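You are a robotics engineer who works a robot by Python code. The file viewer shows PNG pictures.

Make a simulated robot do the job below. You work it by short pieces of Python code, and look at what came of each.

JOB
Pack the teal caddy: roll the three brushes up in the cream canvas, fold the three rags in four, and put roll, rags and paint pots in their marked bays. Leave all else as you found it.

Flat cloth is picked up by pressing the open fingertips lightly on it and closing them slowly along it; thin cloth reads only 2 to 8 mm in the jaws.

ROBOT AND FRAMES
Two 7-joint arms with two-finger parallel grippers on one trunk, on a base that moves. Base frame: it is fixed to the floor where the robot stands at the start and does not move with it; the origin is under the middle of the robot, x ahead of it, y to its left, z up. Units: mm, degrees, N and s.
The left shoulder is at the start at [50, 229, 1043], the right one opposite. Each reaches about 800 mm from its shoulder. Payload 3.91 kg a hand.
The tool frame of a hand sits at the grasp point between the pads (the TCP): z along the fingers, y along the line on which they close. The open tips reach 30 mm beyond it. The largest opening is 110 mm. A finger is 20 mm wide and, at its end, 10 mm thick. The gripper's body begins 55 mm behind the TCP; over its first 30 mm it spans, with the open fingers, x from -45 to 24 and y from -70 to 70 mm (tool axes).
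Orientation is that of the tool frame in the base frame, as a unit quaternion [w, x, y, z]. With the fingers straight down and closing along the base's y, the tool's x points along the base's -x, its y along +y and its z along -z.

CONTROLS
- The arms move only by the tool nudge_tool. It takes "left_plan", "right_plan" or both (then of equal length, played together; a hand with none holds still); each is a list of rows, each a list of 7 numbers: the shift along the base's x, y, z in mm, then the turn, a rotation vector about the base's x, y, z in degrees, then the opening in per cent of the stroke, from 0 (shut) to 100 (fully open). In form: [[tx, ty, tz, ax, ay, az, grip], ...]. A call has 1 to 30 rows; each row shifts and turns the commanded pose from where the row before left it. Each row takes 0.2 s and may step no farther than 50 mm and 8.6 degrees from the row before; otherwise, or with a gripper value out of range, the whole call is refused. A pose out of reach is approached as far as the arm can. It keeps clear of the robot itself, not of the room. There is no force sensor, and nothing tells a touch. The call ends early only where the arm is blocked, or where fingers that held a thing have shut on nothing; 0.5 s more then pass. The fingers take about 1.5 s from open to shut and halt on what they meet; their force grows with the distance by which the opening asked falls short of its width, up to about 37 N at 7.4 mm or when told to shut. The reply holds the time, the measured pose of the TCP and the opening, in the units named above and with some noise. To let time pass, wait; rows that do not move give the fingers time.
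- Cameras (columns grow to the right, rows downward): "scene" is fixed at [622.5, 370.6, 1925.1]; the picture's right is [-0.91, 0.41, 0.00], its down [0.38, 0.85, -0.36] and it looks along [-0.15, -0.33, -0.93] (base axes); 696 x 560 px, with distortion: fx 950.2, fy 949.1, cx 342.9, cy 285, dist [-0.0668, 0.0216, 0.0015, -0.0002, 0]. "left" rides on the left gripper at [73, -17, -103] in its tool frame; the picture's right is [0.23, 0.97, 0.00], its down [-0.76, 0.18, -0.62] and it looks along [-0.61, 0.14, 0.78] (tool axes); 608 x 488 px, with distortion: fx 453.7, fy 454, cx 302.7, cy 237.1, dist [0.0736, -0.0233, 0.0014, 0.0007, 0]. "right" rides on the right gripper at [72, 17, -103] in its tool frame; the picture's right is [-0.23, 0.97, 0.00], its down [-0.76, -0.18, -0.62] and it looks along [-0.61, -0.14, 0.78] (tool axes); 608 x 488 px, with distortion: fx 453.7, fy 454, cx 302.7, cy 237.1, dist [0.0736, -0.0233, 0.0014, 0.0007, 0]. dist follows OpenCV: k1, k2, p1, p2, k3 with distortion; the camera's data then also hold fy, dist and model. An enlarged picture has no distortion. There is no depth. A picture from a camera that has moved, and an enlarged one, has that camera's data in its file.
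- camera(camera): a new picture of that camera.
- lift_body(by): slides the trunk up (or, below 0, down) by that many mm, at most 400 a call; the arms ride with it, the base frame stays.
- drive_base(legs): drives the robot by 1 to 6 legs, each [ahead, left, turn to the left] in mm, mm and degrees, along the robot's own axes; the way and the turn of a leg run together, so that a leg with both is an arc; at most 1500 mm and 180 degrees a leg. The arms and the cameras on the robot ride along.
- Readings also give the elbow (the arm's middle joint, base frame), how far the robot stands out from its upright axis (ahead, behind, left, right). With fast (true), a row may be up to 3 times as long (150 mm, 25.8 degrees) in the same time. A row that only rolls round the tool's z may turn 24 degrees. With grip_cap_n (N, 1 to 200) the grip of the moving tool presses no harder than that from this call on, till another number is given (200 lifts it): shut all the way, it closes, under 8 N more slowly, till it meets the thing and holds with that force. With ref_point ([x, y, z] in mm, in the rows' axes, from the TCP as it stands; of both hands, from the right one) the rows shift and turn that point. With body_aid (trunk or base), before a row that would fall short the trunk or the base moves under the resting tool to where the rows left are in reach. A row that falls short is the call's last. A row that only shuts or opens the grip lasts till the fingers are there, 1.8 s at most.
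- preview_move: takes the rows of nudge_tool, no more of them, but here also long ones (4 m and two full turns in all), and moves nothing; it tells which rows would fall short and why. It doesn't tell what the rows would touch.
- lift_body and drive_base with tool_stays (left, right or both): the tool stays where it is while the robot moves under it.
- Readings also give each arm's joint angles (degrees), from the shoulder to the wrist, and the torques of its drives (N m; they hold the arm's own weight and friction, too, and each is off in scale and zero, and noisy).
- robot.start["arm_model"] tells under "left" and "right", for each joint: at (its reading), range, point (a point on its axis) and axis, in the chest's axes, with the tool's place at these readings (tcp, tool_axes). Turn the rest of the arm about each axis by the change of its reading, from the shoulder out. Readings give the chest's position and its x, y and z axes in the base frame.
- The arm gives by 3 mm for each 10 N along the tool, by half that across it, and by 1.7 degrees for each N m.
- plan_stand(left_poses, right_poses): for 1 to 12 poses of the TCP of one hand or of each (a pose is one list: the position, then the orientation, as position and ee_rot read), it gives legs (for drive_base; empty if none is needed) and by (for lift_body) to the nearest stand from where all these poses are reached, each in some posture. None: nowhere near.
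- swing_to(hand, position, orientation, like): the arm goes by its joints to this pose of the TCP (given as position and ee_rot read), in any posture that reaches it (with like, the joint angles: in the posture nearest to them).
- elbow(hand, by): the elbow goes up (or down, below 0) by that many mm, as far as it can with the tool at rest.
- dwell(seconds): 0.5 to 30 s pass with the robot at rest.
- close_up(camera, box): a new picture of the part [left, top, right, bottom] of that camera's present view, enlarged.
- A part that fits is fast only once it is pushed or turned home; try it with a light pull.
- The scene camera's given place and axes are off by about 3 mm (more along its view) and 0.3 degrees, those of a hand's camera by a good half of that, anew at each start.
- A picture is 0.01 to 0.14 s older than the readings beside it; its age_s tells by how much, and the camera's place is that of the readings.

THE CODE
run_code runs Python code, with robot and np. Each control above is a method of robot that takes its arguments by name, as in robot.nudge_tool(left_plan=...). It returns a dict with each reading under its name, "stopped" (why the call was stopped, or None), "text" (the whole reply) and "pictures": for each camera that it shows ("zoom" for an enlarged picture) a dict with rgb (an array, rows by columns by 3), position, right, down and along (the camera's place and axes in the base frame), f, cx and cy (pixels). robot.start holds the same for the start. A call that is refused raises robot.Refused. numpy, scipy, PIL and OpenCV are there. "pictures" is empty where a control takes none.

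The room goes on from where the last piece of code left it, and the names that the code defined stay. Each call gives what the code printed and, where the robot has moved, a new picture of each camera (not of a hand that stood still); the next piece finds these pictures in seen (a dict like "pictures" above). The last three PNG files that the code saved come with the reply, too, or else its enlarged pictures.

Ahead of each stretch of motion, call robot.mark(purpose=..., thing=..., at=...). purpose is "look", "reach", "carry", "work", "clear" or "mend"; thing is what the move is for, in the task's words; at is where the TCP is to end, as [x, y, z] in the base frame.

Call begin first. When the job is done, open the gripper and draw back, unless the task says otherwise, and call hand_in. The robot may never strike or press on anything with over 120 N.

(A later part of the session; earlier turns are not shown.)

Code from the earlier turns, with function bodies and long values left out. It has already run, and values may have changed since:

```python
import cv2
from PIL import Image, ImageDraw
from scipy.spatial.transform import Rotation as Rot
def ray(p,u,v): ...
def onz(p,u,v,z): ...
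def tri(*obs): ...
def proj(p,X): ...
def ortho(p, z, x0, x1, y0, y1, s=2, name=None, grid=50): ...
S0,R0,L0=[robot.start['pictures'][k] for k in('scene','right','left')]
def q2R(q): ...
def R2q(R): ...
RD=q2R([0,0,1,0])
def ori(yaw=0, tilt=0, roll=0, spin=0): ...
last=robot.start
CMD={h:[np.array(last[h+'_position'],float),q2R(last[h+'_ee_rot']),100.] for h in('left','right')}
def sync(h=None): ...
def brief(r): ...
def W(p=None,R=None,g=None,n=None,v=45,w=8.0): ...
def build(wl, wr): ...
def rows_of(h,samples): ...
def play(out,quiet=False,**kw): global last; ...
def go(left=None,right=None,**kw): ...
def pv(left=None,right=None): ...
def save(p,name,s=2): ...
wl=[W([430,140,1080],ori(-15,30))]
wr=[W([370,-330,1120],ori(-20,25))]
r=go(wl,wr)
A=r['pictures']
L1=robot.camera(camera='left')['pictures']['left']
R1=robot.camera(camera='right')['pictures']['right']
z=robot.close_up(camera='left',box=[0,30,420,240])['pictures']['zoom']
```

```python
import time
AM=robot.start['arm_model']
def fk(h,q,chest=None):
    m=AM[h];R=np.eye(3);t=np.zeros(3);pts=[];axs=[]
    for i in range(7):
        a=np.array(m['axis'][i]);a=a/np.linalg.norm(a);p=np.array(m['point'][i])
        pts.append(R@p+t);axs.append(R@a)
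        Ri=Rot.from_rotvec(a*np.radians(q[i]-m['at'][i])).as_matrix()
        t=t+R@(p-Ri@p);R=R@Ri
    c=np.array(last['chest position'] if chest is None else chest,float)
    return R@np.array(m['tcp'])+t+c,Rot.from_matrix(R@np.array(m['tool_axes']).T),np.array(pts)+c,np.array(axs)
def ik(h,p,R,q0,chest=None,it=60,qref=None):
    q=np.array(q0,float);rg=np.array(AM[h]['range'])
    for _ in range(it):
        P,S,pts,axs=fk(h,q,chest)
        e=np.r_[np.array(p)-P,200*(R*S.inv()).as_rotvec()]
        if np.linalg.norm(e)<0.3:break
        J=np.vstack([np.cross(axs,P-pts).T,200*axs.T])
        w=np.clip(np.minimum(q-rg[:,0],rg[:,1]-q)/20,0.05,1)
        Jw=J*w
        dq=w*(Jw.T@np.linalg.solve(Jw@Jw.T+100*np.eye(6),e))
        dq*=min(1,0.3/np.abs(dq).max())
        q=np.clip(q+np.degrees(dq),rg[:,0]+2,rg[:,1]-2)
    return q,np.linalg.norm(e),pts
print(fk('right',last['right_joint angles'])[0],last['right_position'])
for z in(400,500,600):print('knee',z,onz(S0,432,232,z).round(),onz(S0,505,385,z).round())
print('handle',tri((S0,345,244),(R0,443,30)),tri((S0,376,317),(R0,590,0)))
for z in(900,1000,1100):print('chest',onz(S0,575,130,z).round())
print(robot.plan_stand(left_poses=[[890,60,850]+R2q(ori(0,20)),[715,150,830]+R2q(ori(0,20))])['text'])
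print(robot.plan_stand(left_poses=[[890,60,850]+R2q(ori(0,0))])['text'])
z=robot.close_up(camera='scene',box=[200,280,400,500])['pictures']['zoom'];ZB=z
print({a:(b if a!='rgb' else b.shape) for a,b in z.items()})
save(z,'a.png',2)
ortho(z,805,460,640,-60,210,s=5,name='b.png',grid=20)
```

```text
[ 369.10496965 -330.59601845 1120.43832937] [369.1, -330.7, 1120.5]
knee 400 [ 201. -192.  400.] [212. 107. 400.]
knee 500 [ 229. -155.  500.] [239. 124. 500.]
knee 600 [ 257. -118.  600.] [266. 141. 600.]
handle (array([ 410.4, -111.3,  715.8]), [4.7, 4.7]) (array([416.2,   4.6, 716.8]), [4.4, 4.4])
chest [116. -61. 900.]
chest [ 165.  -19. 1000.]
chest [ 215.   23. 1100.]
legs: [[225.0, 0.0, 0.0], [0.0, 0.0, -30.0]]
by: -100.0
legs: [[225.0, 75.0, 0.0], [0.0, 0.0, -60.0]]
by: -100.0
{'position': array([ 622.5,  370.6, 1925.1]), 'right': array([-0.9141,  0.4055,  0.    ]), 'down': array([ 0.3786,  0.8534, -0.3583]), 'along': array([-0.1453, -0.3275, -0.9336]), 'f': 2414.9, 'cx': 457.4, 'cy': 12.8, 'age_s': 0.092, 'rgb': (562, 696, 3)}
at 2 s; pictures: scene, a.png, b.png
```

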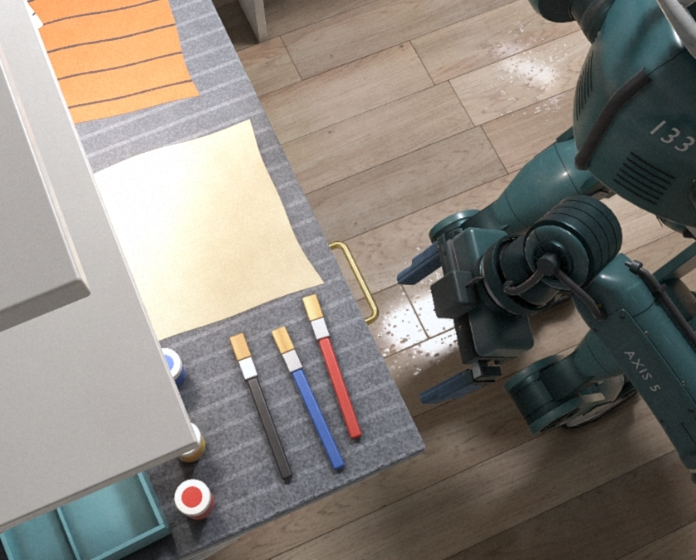

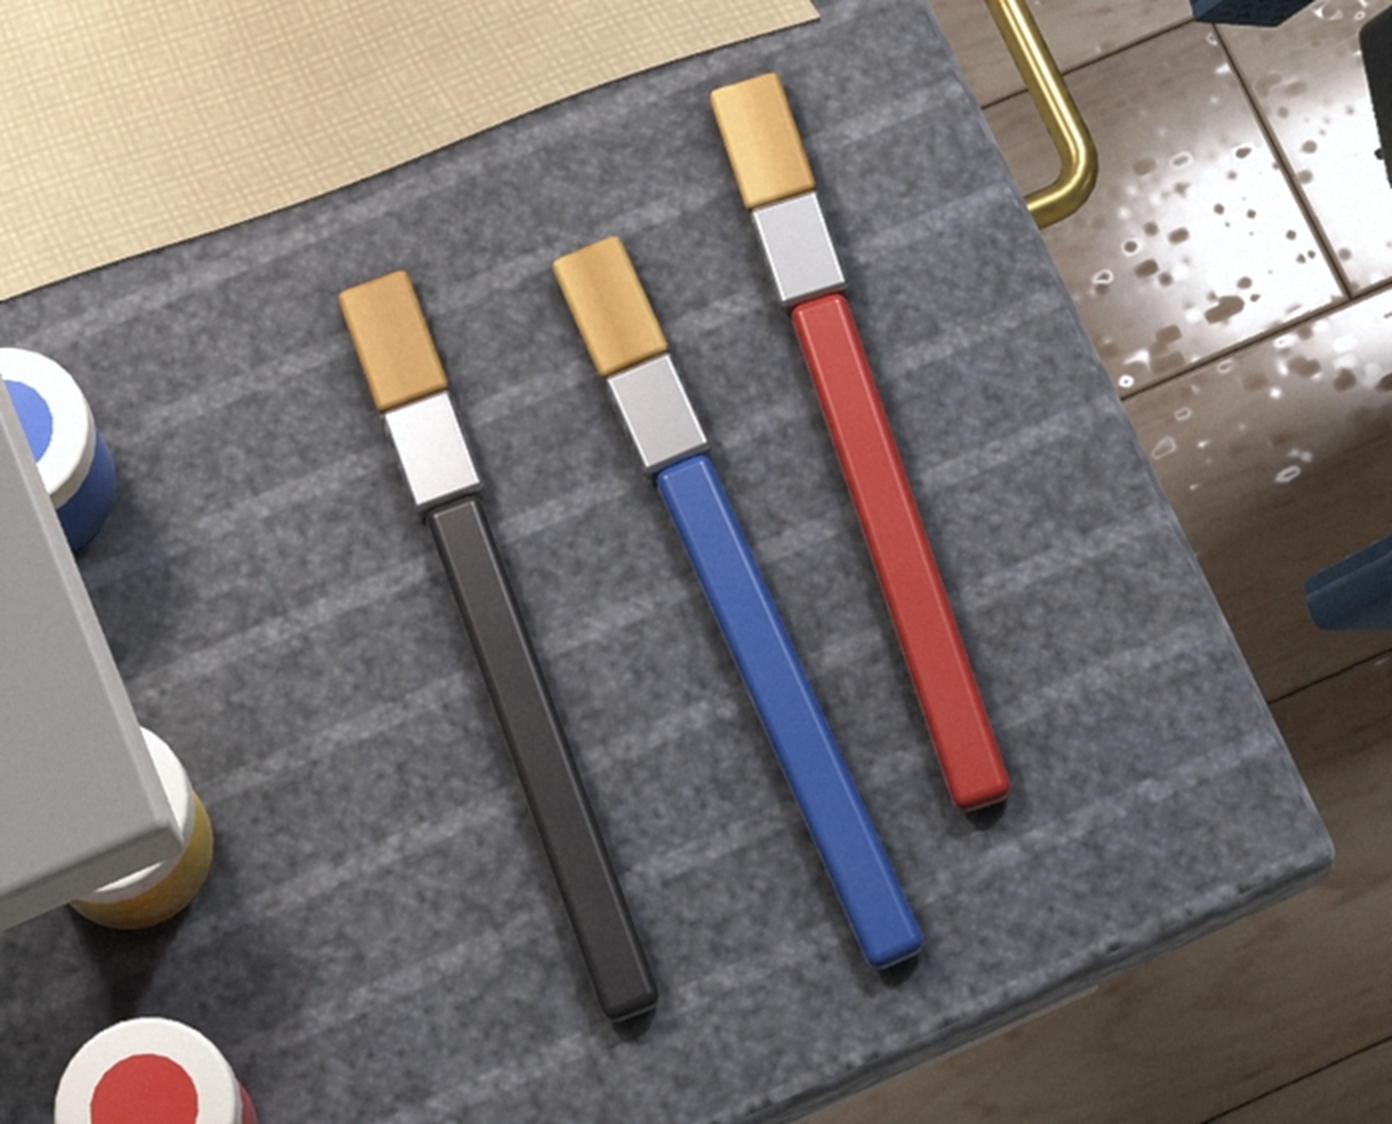

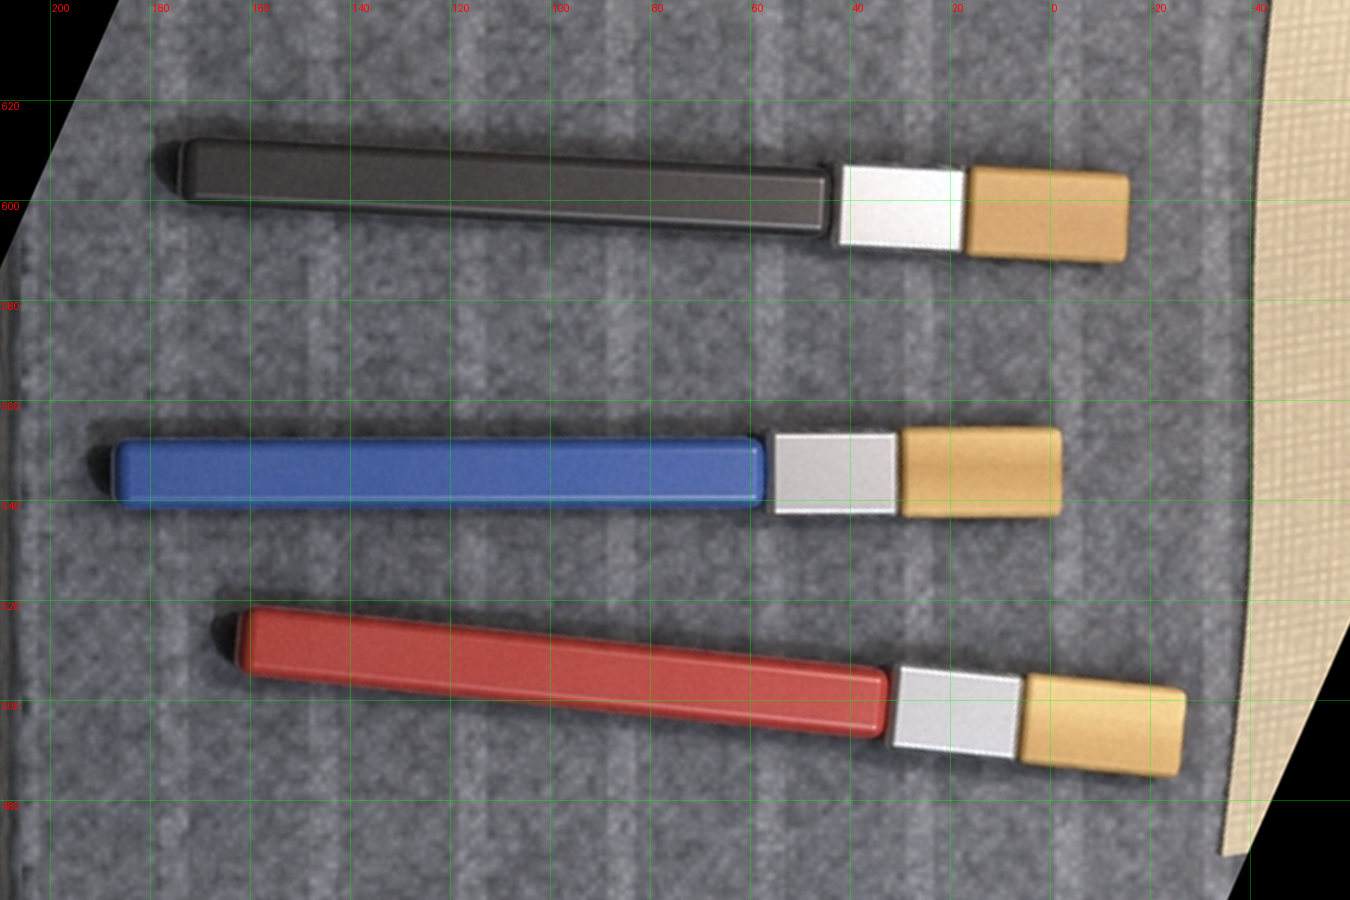

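```python
print('room corner',onz(R1,22,165,0).round(), 'panel foot',onz(S0,262,42,0).round())
for z in(0,400,700):print(z,onz(R1,5,85,z).round(),onz(R1,22,0,z).round())
z=robot.close_up(camera='scene',box=[190,0,330,110])['pictures']['zoom'];save(z,'a.png',1.3)
z=robot.close_up(camera='right',box=[0,0,200,170])['pictures']['zoom'];save(z,'b.png',1.3)
ch=[53,-175,1043]
qL=np.array(last['left_joint angles']);qR=np.array(last['right_joint angles'])
qe,e,pts=ik('right',[490,-270,900],ori(0,10,0,90),[108,39,-91,100,106,-98,-30],ch);print(qe.round(),e)
for s in np.linspace(0,1,11):
    q=qR+(qe-qR)*s;P,S,pts,_=fk('right',q,ch)
    print(round(s,1),q.round(),P.round(),'z',S.apply([0,0,1]).round(2),'x',S.apply([1,0,0]).round(2),'view',S.apply([-.47,-.11,.88]).round(2))
```

```text
room corner [ 1016. -1907.     0.] panel foot [ 246. -961.    0.]
0 [  763. -1556.     0.] [  634. -1238.     0.]
400 [  597. -1124.   400.] [ 511. -913.  400.]
700 [ 472. -800.  700.] [ 420. -670.  700.]
[102.  33. -95. 110.  90. -85. -13.] 0.0036975697773503715
0.0 [ 149.   68. -105.  116.  -77.  106. -115.] [ 422. -506. 1121.] z [ 0.4  -0.14 -0.91] x [-0.85  0.31 -0.42] view [ 0.71 -0.38 -0.6 ]
0.1 [ 144.   65. -104.  116.  -60.   87. -105.] [ 428. -408. 1108.] z [ 0.33  0.27 -0.91] x [-0.9   0.39 -0.21] view [ 0.68 -0.04 -0.74]
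0.2 [ 139.   61. -103.  115.  -43.   68.  -95.] [ 421. -319. 1123.] z [ 0.19  0.63 -0.75] x [-0.89  0.44  0.15] view [ 0.53  0.28 -0.8 ]
0.3 [ 135.   58. -102.  114.  -27.   49.  -84.] [ 420. -252. 1160.] z [ 0.09  0.88 -0.47] x [-0.73  0.38  0.57] view [ 0.35  0.56 -0.76]
0.4 [ 130.   54. -101.  114.  -10.   29.  -74.] [ 443. -212. 1200.] z [ 0.13  0.98 -0.16] x [-0.39  0.19  0.9 ] view [ 0.2   0.78 -0.61]
0.5 [ 125.   51. -100.  113.    7.   10.  -64.] [ 490. -197. 1220.] z [0.31 0.95 0.06] x [ 0.06 -0.08  0.99] view [ 0.14  0.91 -0.41]
0.6 [121.  47. -99. 113.  23.  -9. -54.] [ 548. -199. 1201.] z [0.56 0.83 0.08] x [ 0.45 -0.38  0.8 ] view [ 0.2   0.95 -0.24]
0.7 [116.  44. -98. 112.  40. -28. -43.] [ 593. -211. 1139.] z [ 0.75  0.65 -0.12] x [ 0.63 -0.65  0.43] view [ 0.34  0.92 -0.21]
0.8 [111.  40. -97. 112.  57. -47. -33.] [ 601. -227. 1050.] z [ 0.76  0.45 -0.46] x [ 0.54 -0.84  0.06] view [ 0.46  0.83 -0.34]
0.9 [106.  37. -96. 111.  73. -66. -23.] [ 563. -246.  960.] z [ 0.55  0.24 -0.8 ] x [ 0.26 -0.96 -0.1 ] view [ 0.45  0.68 -0.59]
1.0 [102.  33. -95. 110.  90. -85. -13.] [ 490. -270.  900.] z [ 0.17  0.   -0.98] x [-0. -1. -0.] view [ 0.26  0.47 -0.85]
at 2 s; pictures: a.png, b.png
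```

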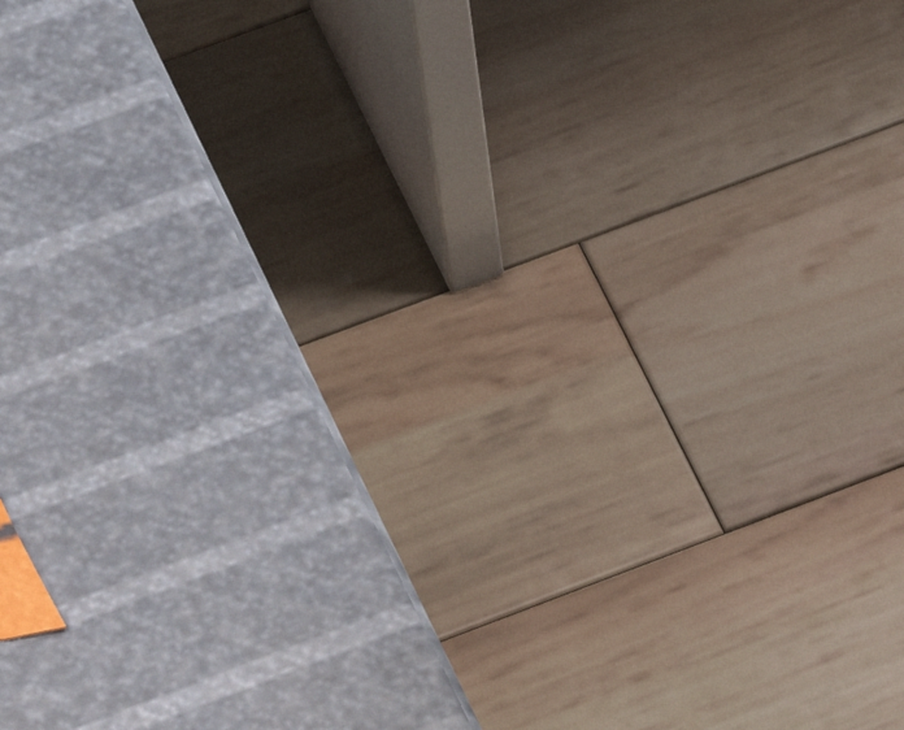

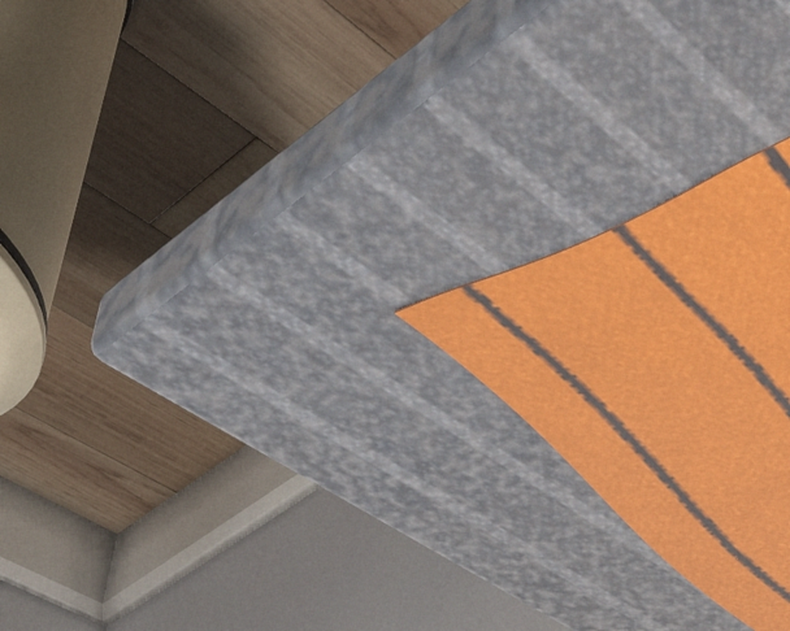

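```python
robot.mark(purpose='reach',thing='brushes and cream canvas',at=[520,-35,1080])
t0=time.time()
last=robot.drive_base(legs=[[90,-175,0]]);sync();brief(last);print(time.time()-t0,last['stands out'])
ch=last['chest position']
qR=np.array(last['right_joint angles'])
for P,R in(([540,-260,1170],ori(25,85,0,90)),([540,-280,1130],ori(15,90,0,90))):
    q,e,pts=ik('right',P,R,[121,47,-99,113,23,-25,-54],ch);print(q.round(),e,pts[[3,5]].round(),R.apply([1,0,0]).round(2))
```

```text
t 3.7 stopped None
 left [519.2, -35.5, 1080.4] (cmd [519.2, -35.5, 1080.4], ang err 0.0) gap 110.2 J [118, 46, -82, 116, 95, -90, 57] elbow [342.2, 262.1, 1153.0]
 right [458.5, -505.5, 1120.0] (cmd [458.5, -505.5, 1120.0], ang err 0.0) gap 110.2 J [149, 68, -105, 116, -77, 106, -115] elbow [213.1, -684.0, 1154.0]
 base [88.8, -173.6, -0.1] chest [89.1, -174.6, 1042.9]
0.6277966499328613 [470.0, 300.0, 500.0, 580.0]
[115.  51. -82. 133.  41. -62. -12.] 0.011366403311938035 [[ 328. -633. 1133.]
 [ 368. -340. 1186.]] [ 0.42 -0.91 -0.  ]
[101.  50. -79. 140.  21. -77.  -7.] 0.22535751958240333 [[ 350. -627. 1089.]
 [ 356. -329. 1130.]] [ 0.26 -0.97 -0.  ]
at 4 s; pictures: scene, right, left
```

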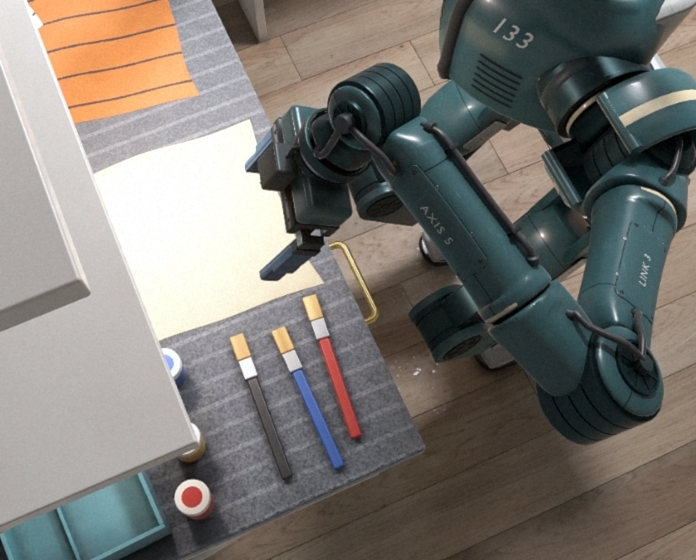

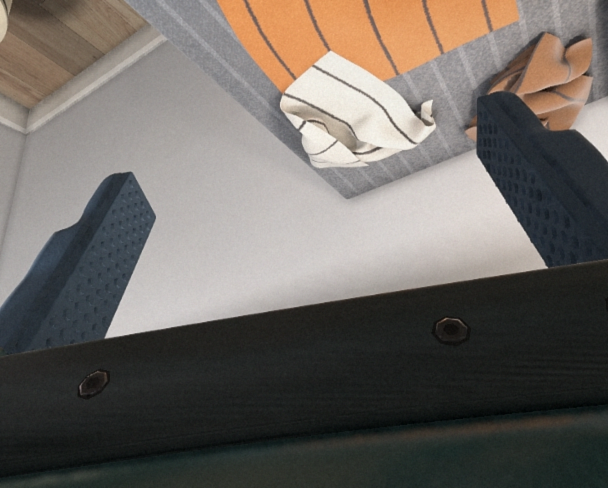

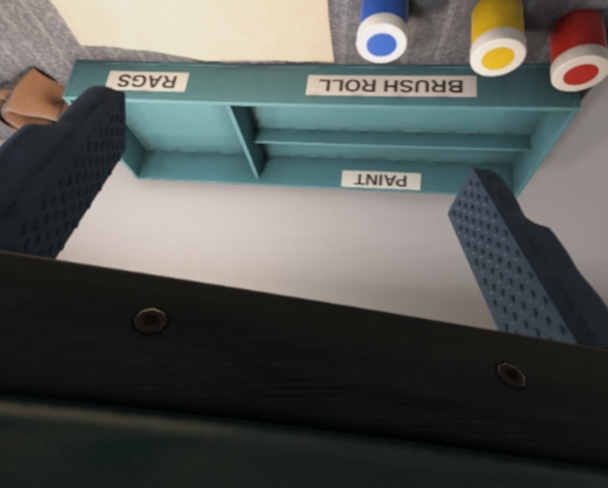

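```python
L2=robot.camera(camera='left')['pictures']['left'];R2=robot.camera(camera='right')['pictures']['right']
print('red',tri((L1,352.5,128.5),(L2,581,74)))
print('yellow',tri((L1,287.5,116),(L2,499,59)))
print('blue',tri((L1,197,104),(L2,381,44)))
print('divB',tri((L1,153,195),(L2,259,178)))
print('BL',tri((L1,366,214),(L2,514,197)))
print('FL',tri((L1,368,151),(L2,580,110)))
print('table far corner',tri((R1,289,249),(R2,348,198)))
print('white corner',tri((R1,248.5,158.5),(R2,331,50)))
print('orange corner',tri((R1,387.5,138),(R2,519,21)))
print('white tip',tri((R1,338,184),(R2,431,99)))
def grip(mm): return mm/110.2*100
robot.mark(purpose='reach',thing='red brush',at=[505,68,900])
r=go(left=[W([505,68,900],ori(4.9,0,0,-90),grip(36))])
L3=robot.camera(camera='left')['pictures']['left']
```

```text
red (array([709.7, 148.2, 851. ]), [1.0, 1.0])
yellow (array([694.8,  81.9, 851.2]), [1.4, 1.4])
blue (array([684.7, -10.2, 849.7]), [0.8, 0.8])
divB (array([ 915.4, -145.8,  845.8]), [2.9, 2.9])
BL (array([929.8, 175.8, 843. ]), [1.5, 1.5])
FL (array([751.5, 167.1, 850.8]), [2.0, 2.0])
table far corner (array([ 950. , -688.3,  804.8]), [0.9, 0.9])
white corner (array([ 674.1, -569.9,  808. ]), [0.5, 0.5])
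orange corner (array([ 762.9, -403.9,  803.6]), [1.0, 1.0])
white tip (array([ 818. , -509. ,  801.4]), [0.2, 0.2])
t 6.2 stopped None
 left [505.5, 67.6, 900.9] (cmd [505.0, 68.0, 900.0], ang err 0.3) gap 36.4 J [98, 58, -90, 113, 96, -94, -29] elbow [322.1, 304.1, 1066.9]
 right [458.7, -505.9, 1119.9] (cmd [458.5, -505.5, 1120.0], ang err 0.0) gap 110.2 J [149, 68, -105, 116, -77, 106, -115] elbow [213.0, -685.0, 1154.1]
 base [88.9, -173.8, -0.1] chest [89.7, -175.3, 1042.7]
at 6 s; pictures: scene, left
```

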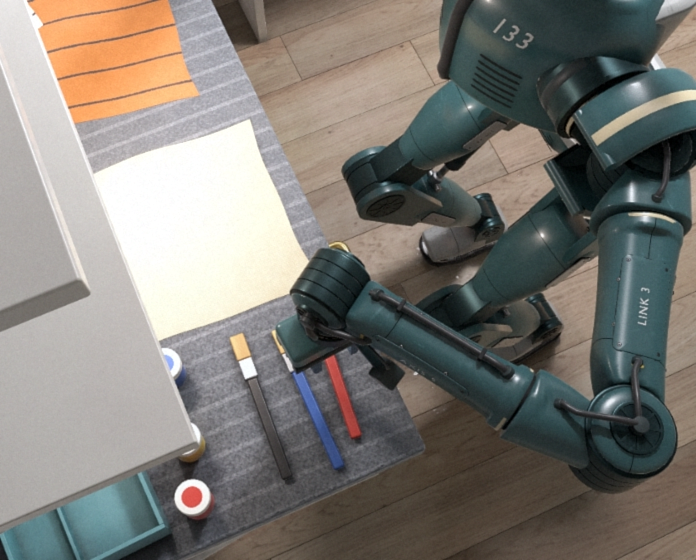

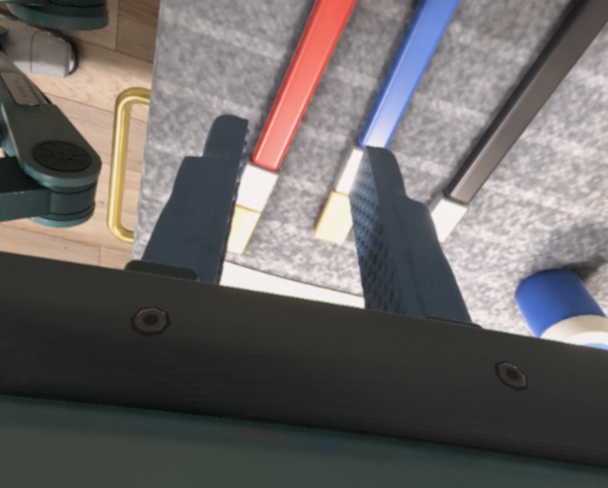

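```python
ortho(L3,811,460,640,-60,210,s=4,name='b.png',grid=20)
robot.mark(purpose='look',thing='shelf over the caddy',at=[540,-300,1160])
Rr=ori(22,80,0,90)
q,e,pts=ik('right',[540,-300,1160],Rr,[121,47,-99,113,23,-25,-54]);print(q.round(),e)
last=robot.swing_to(hand='right',position=[540,-300,1160],orientation=R2q(Rr),like=[float(a) for a in q]);sync('right');brief(last)
R3=robot.camera(camera='right')['pictures']['right']
```

```text
[120.  58. -86. 134.  49. -60. -17.] 0.015761453886137568
t 10.4 stopped None
 left [505.6, 67.8, 900.8] (cmd [505.0, 68.0, 900.0], ang err 0.2) gap 36.4 J [98, 58, -90, 113, 96, -94, -29] elbow [322.0, 304.0, 1068.0]
 right [539.6, -300.3, 1159.4] (cmd [539.6, -300.3, 1159.4], ang err 0.0) gap 110.2 J [121, 58, -88, 134, 49, -60, -16] elbow [293.9, -656.9, 1137.9]
 base [88.9, -173.8, -0.1] chest [89.7, -175.2, 1043.1]
at 10 s; pictures: scene, right, b.png
```

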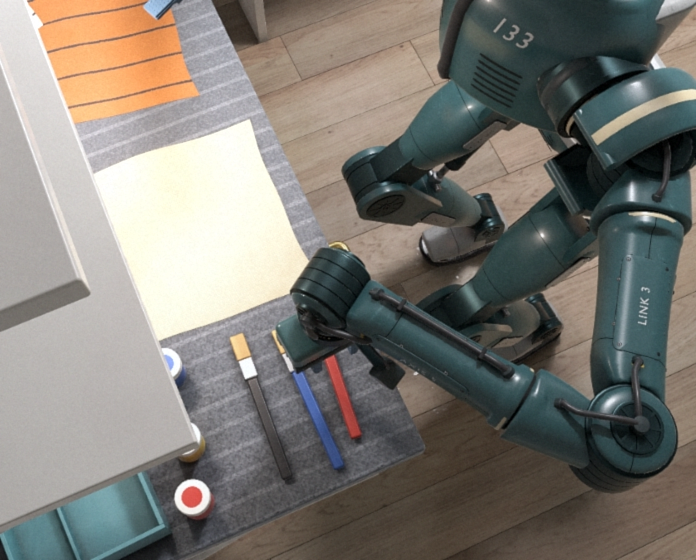

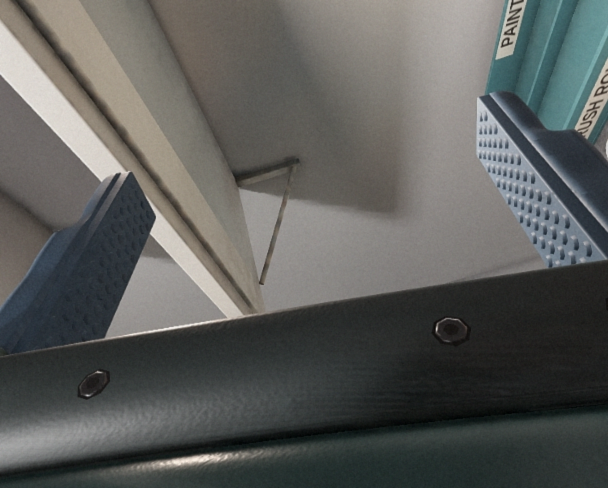

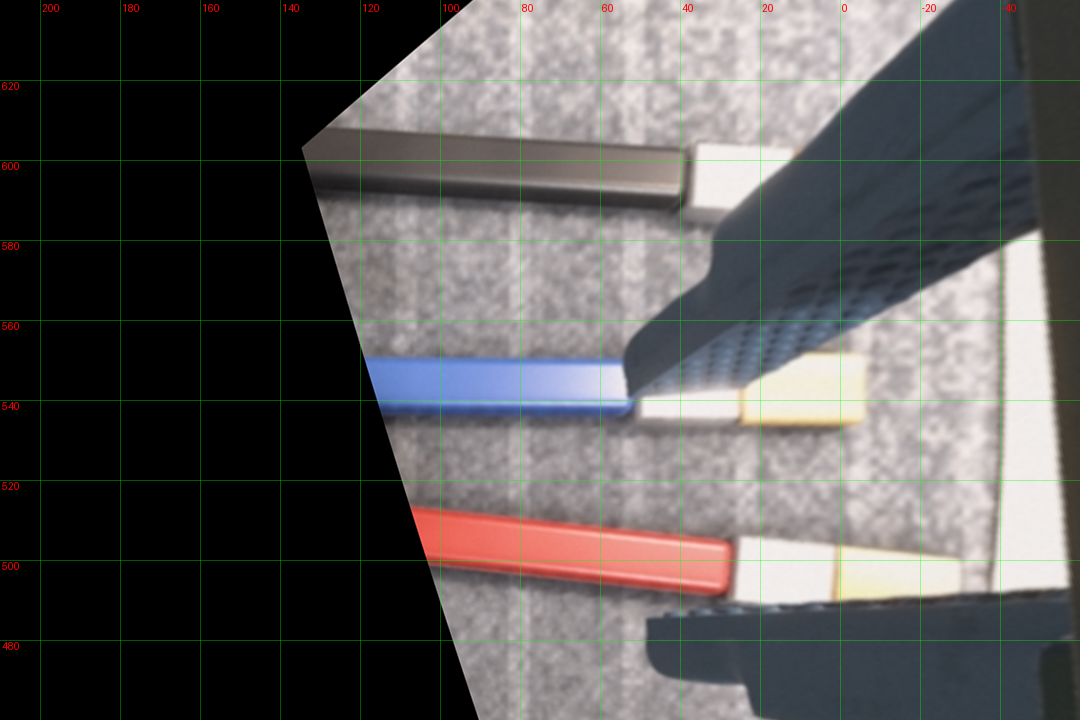

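```python
def onx(p,u,v,x):
    o,d=ray(p,u,v);return o+d*(x-o[0])/d[0]
def ony(p,u,v,y):
    o,d=ray(p,u,v);return o+d*(y-o[1])/d[1]
print('wall junction',onx(R3,235,178,955).round(),onx(R3,150,0,955).round(),'bracket foot',onx(R3,298,160,955).round())
for x in(660,665,670):print('front',onx(R3,0,75,x).round(),onx(R3,0,20,x).round(),onx(R3,220,312,x).round(),onx(R3,243,312,x).round())
for z in(1230,1250,1280):print(onz(S0,197,447,z).round(),onz(S0,30,0,z).round())
save(R3,'a.png',2)
# table height from brush width/spacing
z=robot.close_up(camera='left',box=[200,0,560,290])['pictures']['zoom'];Z3=z
for zz in(805,811,817):
    print(zz,onz(L3,264,168,zz).round(1),onz(L3,456,200,zz).round(1),onz(ZB,410,148,zz).round(1),onz(ZB,227,251,zz).round(1))
print(tri((L3,264,168),(ZB,410,148)),tri((L3,456,200),(ZB,227,251)))
```

```text
wall junction [ 955.  168. 1246.] [ 955. -138. 1247.] bracket foot [ 955.  170. 1139.]
front [ 660. -288. 1267.] [ 660. -309. 1251.] [ 660.    9. 1266.] [ 660.   25. 1246.]
front [ 665. -285. 1270.] [ 665. -306. 1254.] [ 665.   20. 1268.] [ 665.   36. 1248.]
front [ 670. -282. 1273.] [ 670. -304. 1256.] [ 670.   31. 1271.] [ 670.   48. 1251.]
[ 665.  200. 1230.] [ 660. -239. 1230.]
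[ 663.  205. 1250.] [ 659. -221. 1250.]
[ 662.  212. 1280.] [ 657. -195. 1280.]
805 [499.   23.4 805. ] [599.6  35.4 805. ] [497.8  32.7 805. ] [598.5  44.6 805. ]
811 [498.5  26.8 811. ] [596.   38.4 811. ] [498.5  34.5 811. ] [598.6  46.3 811. ]
817 [498.   30.3 817. ] [592.5  41.5 817. ] [499.1  36.3 817. ] [598.8  48.1 817. ]
(array([498.7,  38.5, 828.7]), [2.1, 2.1]) (array([597.3,  42.1, 810.1]), [4.0, 4.0])
at 10 s; pictures: a.png
```

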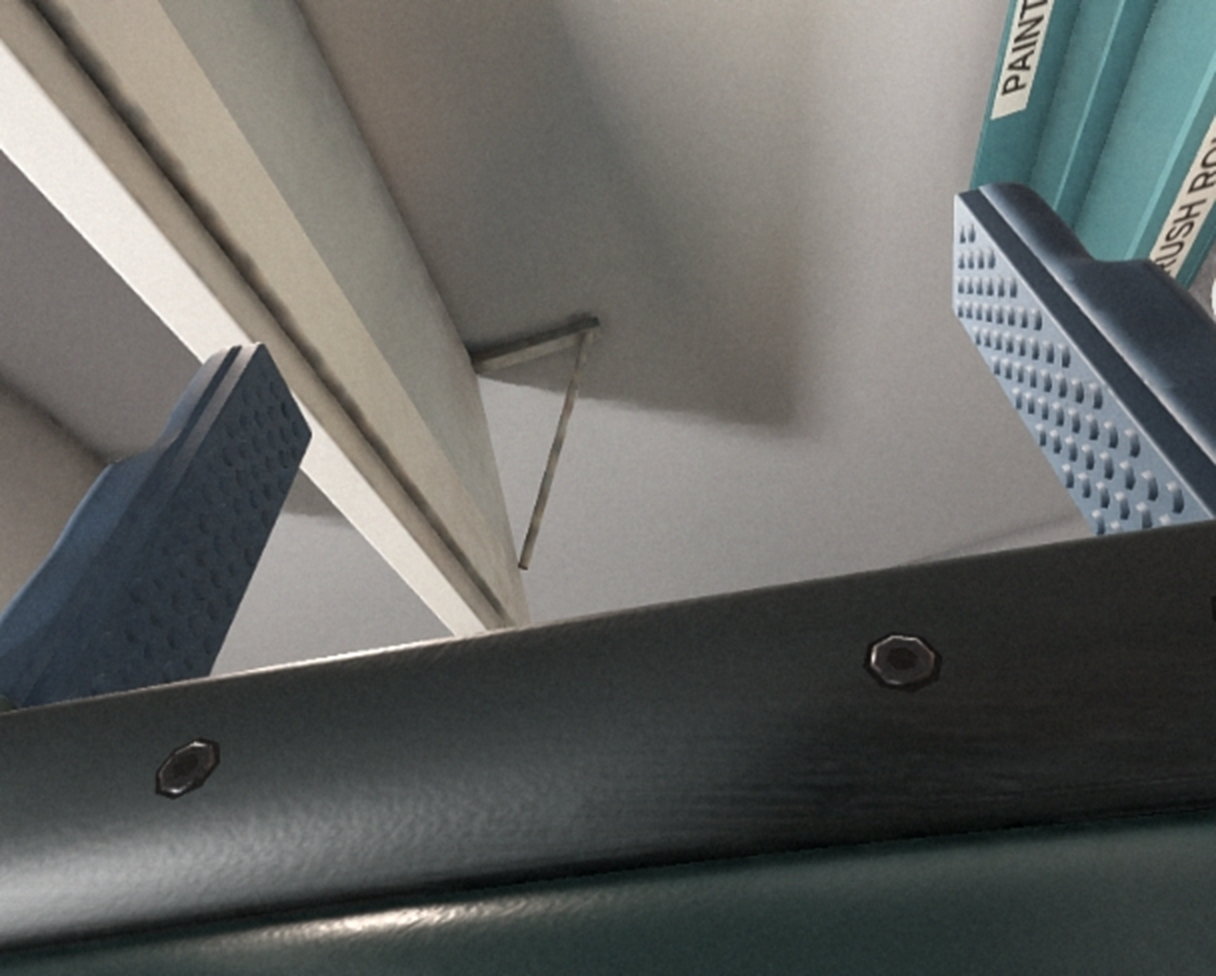

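```python
robot.mark(purpose='reach',thing='red brush',at=[501.5,62,834])
r=go(left=[W([501.5,62,865],ori(-5.4,0,0,-90)),W([501.5,62,834],v=18)],right=[W([535,-310,1120],ori(18,65,0,90)),W([530,-320,1080],ori(14,50,0,90))])
L4=robot.camera(camera='left')['pictures']['left']
ortho(L4,808,460,640,-60,140,s=4,name='b.png',grid=20);save(L4,'a.png')
```

```text
t 11.7 stopped None
 left [502.2, 61.5, 833.9] (cmd [501.5, 62.0, 834.0], ang err 0.1) gap 36.4 J [91, 57, -95, 115, 89, -86, -38] elbow [324.9, 303.1, 1045.9]
 right [530.3, -320.3, 1080.3] (cmd [530.0, -320.0, 1080.0], ang err 0.7) gap 110.2 J [123, 53, -90, 128, 77, -75, -24] elbow [308.1, -641.0, 1152.1]
 base [88.9, -173.8, -0.1] chest [89.6, -175.2, 1043.3]
at 12 s; pictures: scene, right, left, b.png, a.png
```

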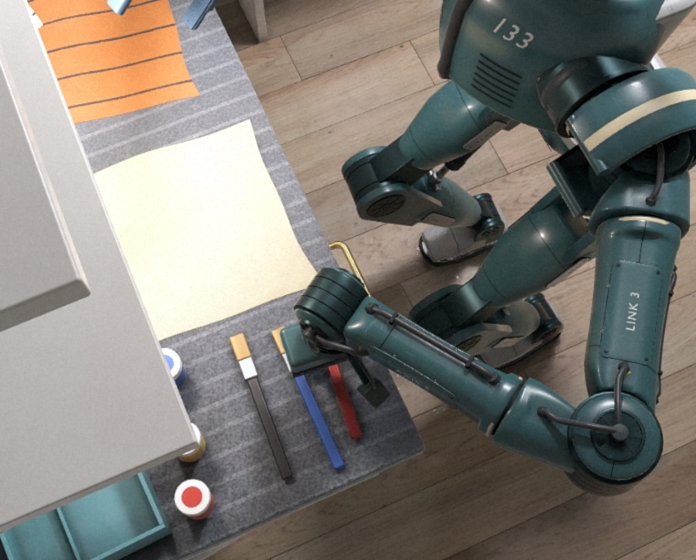

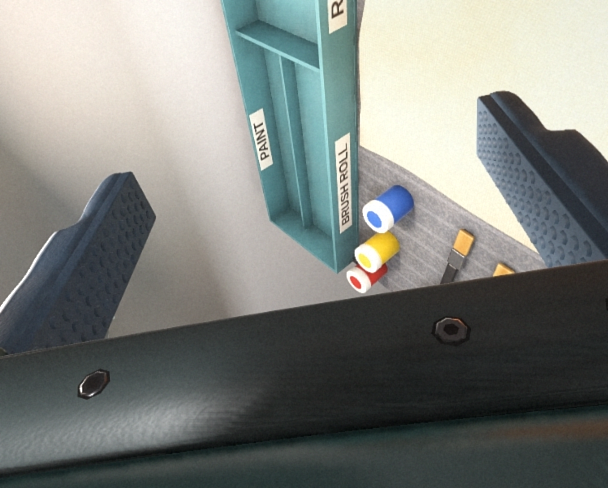

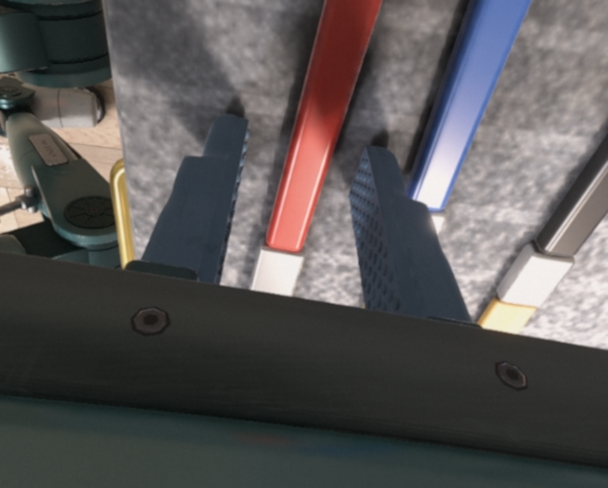

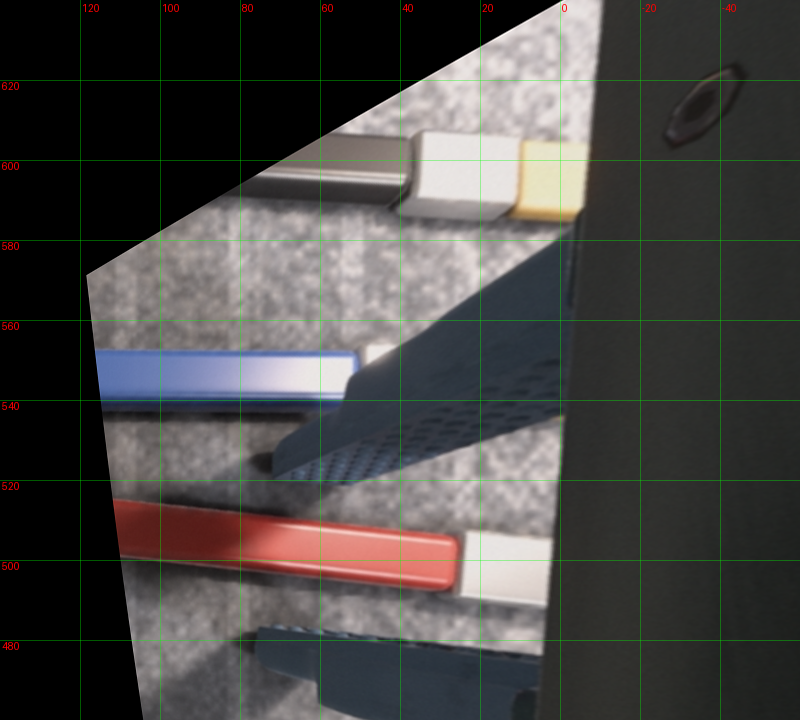

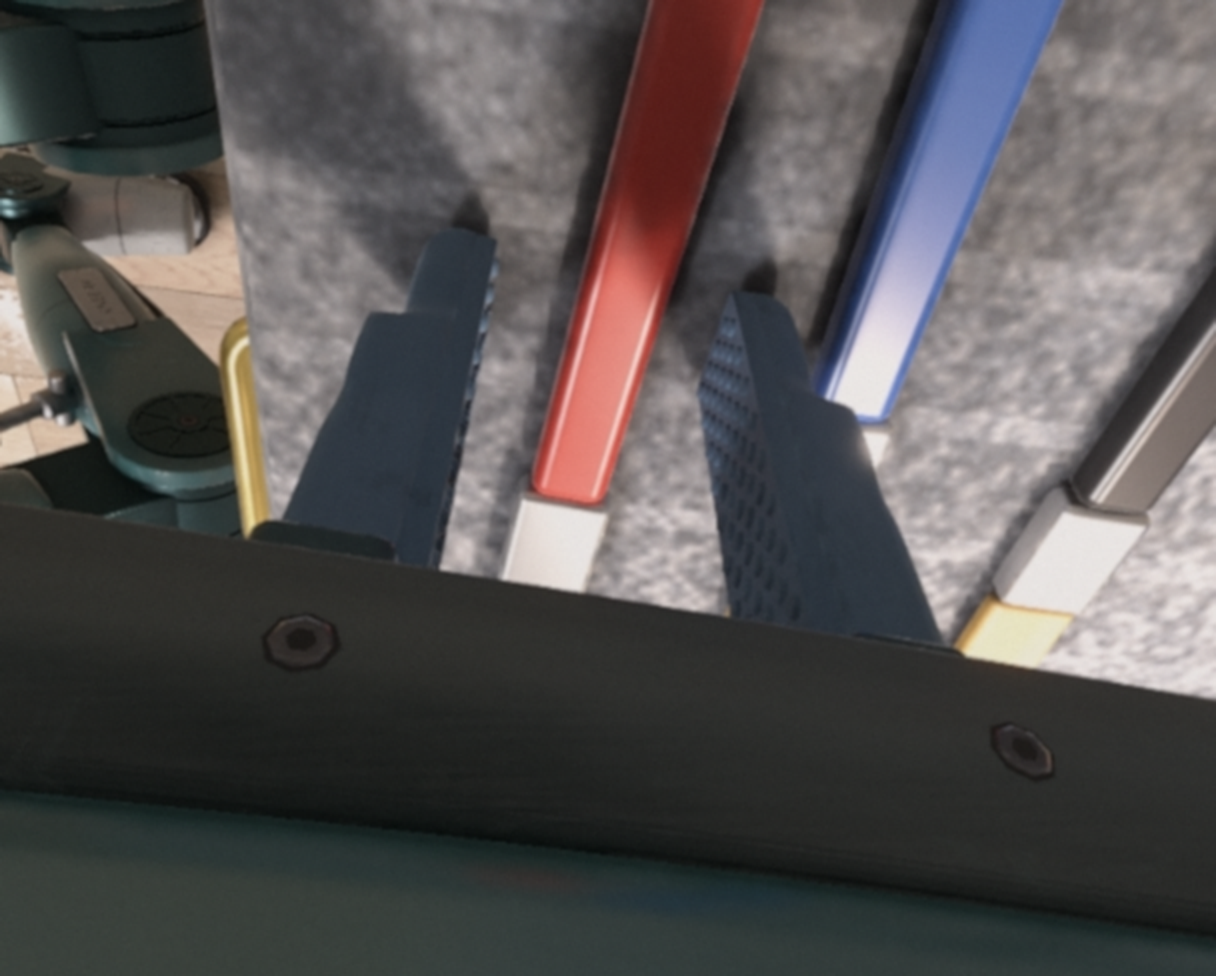

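```python
def sweep(pa,pb,box,zs,s=2,sh=0):
    res=[]
    for z in zs:
        a=np.array(ortho(pa,z,*box,s=s,grid=0).convert('L'),float);b=np.array(ortho(pb,z,*box,s=s,grid=0).convert('L'),float)
        a=cv2.GaussianBlur(a,(0,0),1)-cv2.GaussianBlur(a,(0,0),8);b=cv2.GaussianBlur(b,(0,0),1)-cv2.GaussianBlur(b,(0,0),8)
        res.append(np.corrcoef(a.ravel(),b.ravel())[0,1])
    i=int(np.argmax(res));return zs[i],round(res[i],2)
print(sweep(L3,L4,(560,585,55,80),np.arange(790,812,.5)),sweep(L3,L4,(460,490,85,100),np.arange(790,812,.5)))
print(tri((L3,264,168),(L4,284,251)))
R4=robot.camera(camera='right')['pictures']['right']
print(last['left_joint torques'])
r=go(left=[W(g=0)],grip_cap_n=20)
```

```text
(np.float64(803.0), np.float64(0.83)) (np.float64(797.5), np.float64(0.05))
(array([499.4,  24.2, 806.6]), [0.5, 0.5])
[12.28, -0.14, 4.78, -0.9, 0.11, 0.04, -0.03]
t 13.3 stopped None
 left [502.2, 61.4, 834.0] (cmd [501.5, 62.0, 834.0], ang err 0.1) gap 13.3 J [91, 57, -95, 115, 89, -86, -38] elbow [324.9, 303.1, 1045.9]
 right [530.5, -320.4, 1080.7] (cmd [530.0, -320.0, 1080.0], ang err 0.7) gap 110.2 J [123, 53, -90, 128, 77, -75, -24] elbow [308.1, -641.0, 1152.1]
 base [88.9, -173.8, -0.1] chest [89.6, -175.1, 1043.3]
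at 13 s; pictures: scene, left
```

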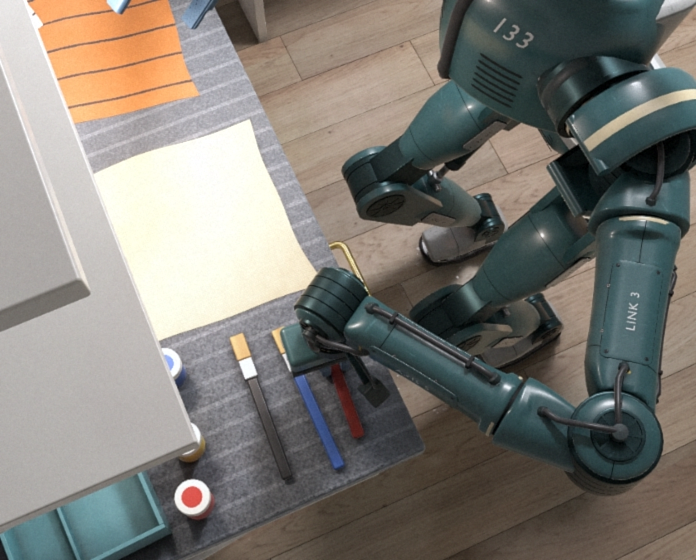

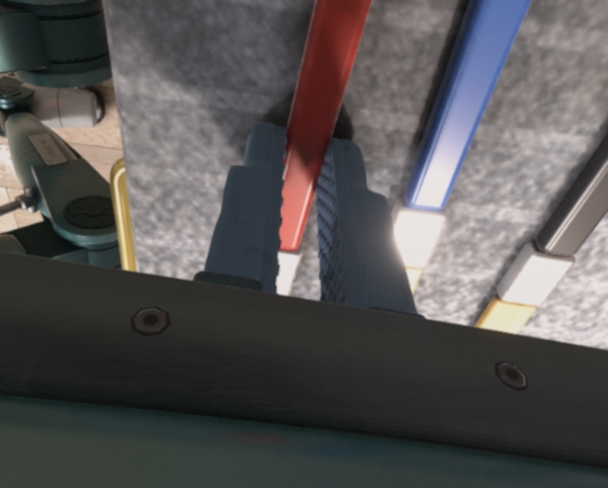

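```python
RL0=ori(0,0,0,-90);RR0=ori(0,0,0,90)
robot.mark(purpose='carry',thing='red brush',at=[548,-173,836])
r=go(left=[W([503,58,860],v=26),W([512,25,880]),W([542,-140,880],RL0),W([548,-170,860],v=35),W([548,-173,836],v=14)])
L5=robot.camera(camera='left')['pictures']['left'];save(L5,'a.png');print(last['left_joint torques'])
```

```text
t 16.0 stopped None
 left [548.3, -173.6, 836.6] (cmd [548.0, -173.0, 836.0], ang err 0.3) gap 13.3 J [92, 14, -95, 88, 92, -86, -16] elbow [445.9, 108.0, 1048.2]
 right [530.5, -320.2, 1080.8] (cmd [530.0, -320.0, 1080.0], ang err 0.7) gap 110.2 J [123, 53, -90, 128, 78, -75, -25] elbow [308.0, -640.9, 1149.0]
 base [88.9, -173.8, -0.1] chest [89.7, -175.3, 1038.2]
[15.35, -0.02, 4.98, -1.67, -0.01, 0.07, 0.01]
at 16 s; pictures: scene, left, a.png
```

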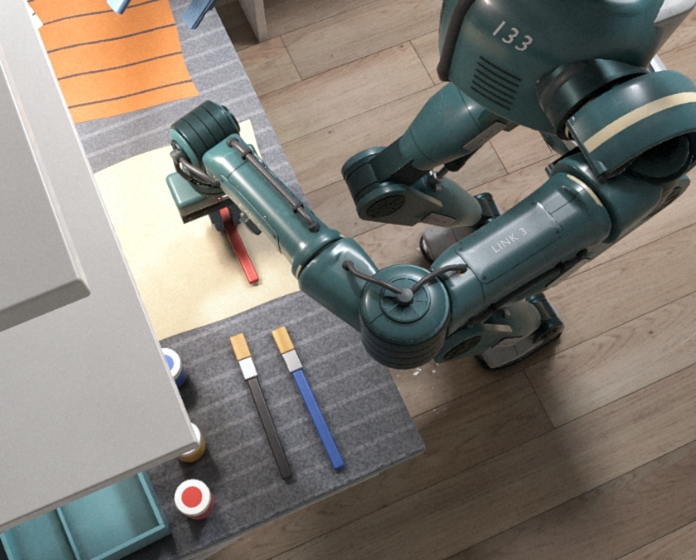

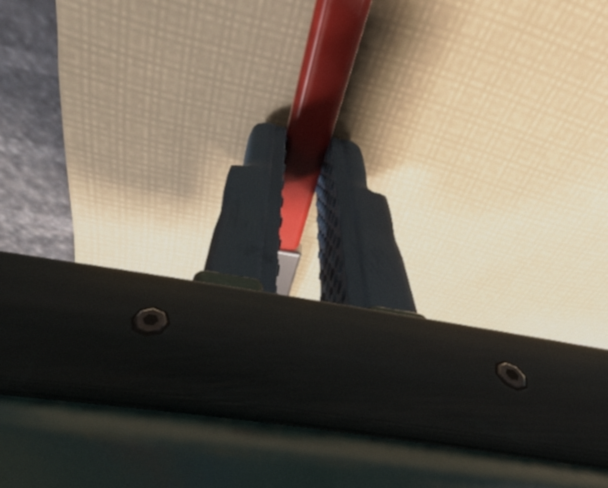

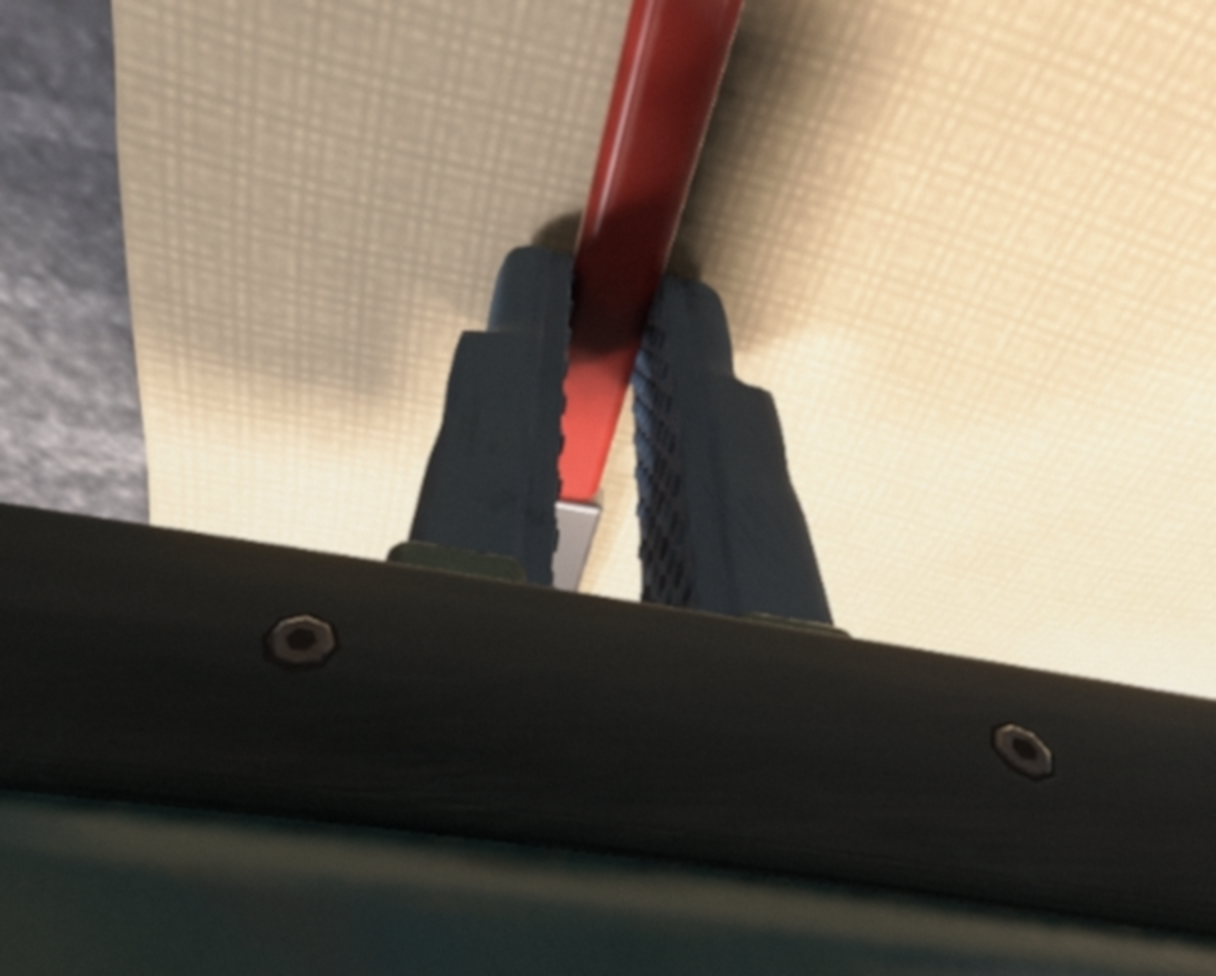

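```python
robot.mark(purpose='clear',thing='red brush',at=[548,-165,865])
r=go(left=[W(g=grip(30))],quiet=True)
robot.mark(purpose='reach',thing='blue brush',at=[545.5,86,834])
r=go(left=[W([548,-170,860],v=25),W([548,-135,880],g=grip(36)),W([546,50,880]),W([545.5,84,860],v=40),W([545.5,86,834],v=14)])
ortho(robot.camera(camera='scene')['pictures']['scene'],803,430,700,-330,0,s=3,name='a.png',grid=20);
```

```text
t 18.9 stopped None
 left [546.1, 85.9, 834.7] (cmd [545.5, 86.0, 834.0], ang err 0.3) gap 36.0 J [91, 56, -94, 104, 90, -87, -42] elbow [332.0, 298.1, 1041.0]
 right [530.5, -320.4, 1080.7] (cmd [530.0, -320.0, 1080.0], ang err 0.7) gap 110.2 J [123, 53, -90, 128, 78, -75, -25] elbow [308.0, -640.9, 1149.0]
 base [88.9, -173.8, -0.1] chest [89.7, -175.4, 1038.2]
at 19 s; pictures: scene, left, a.png
```

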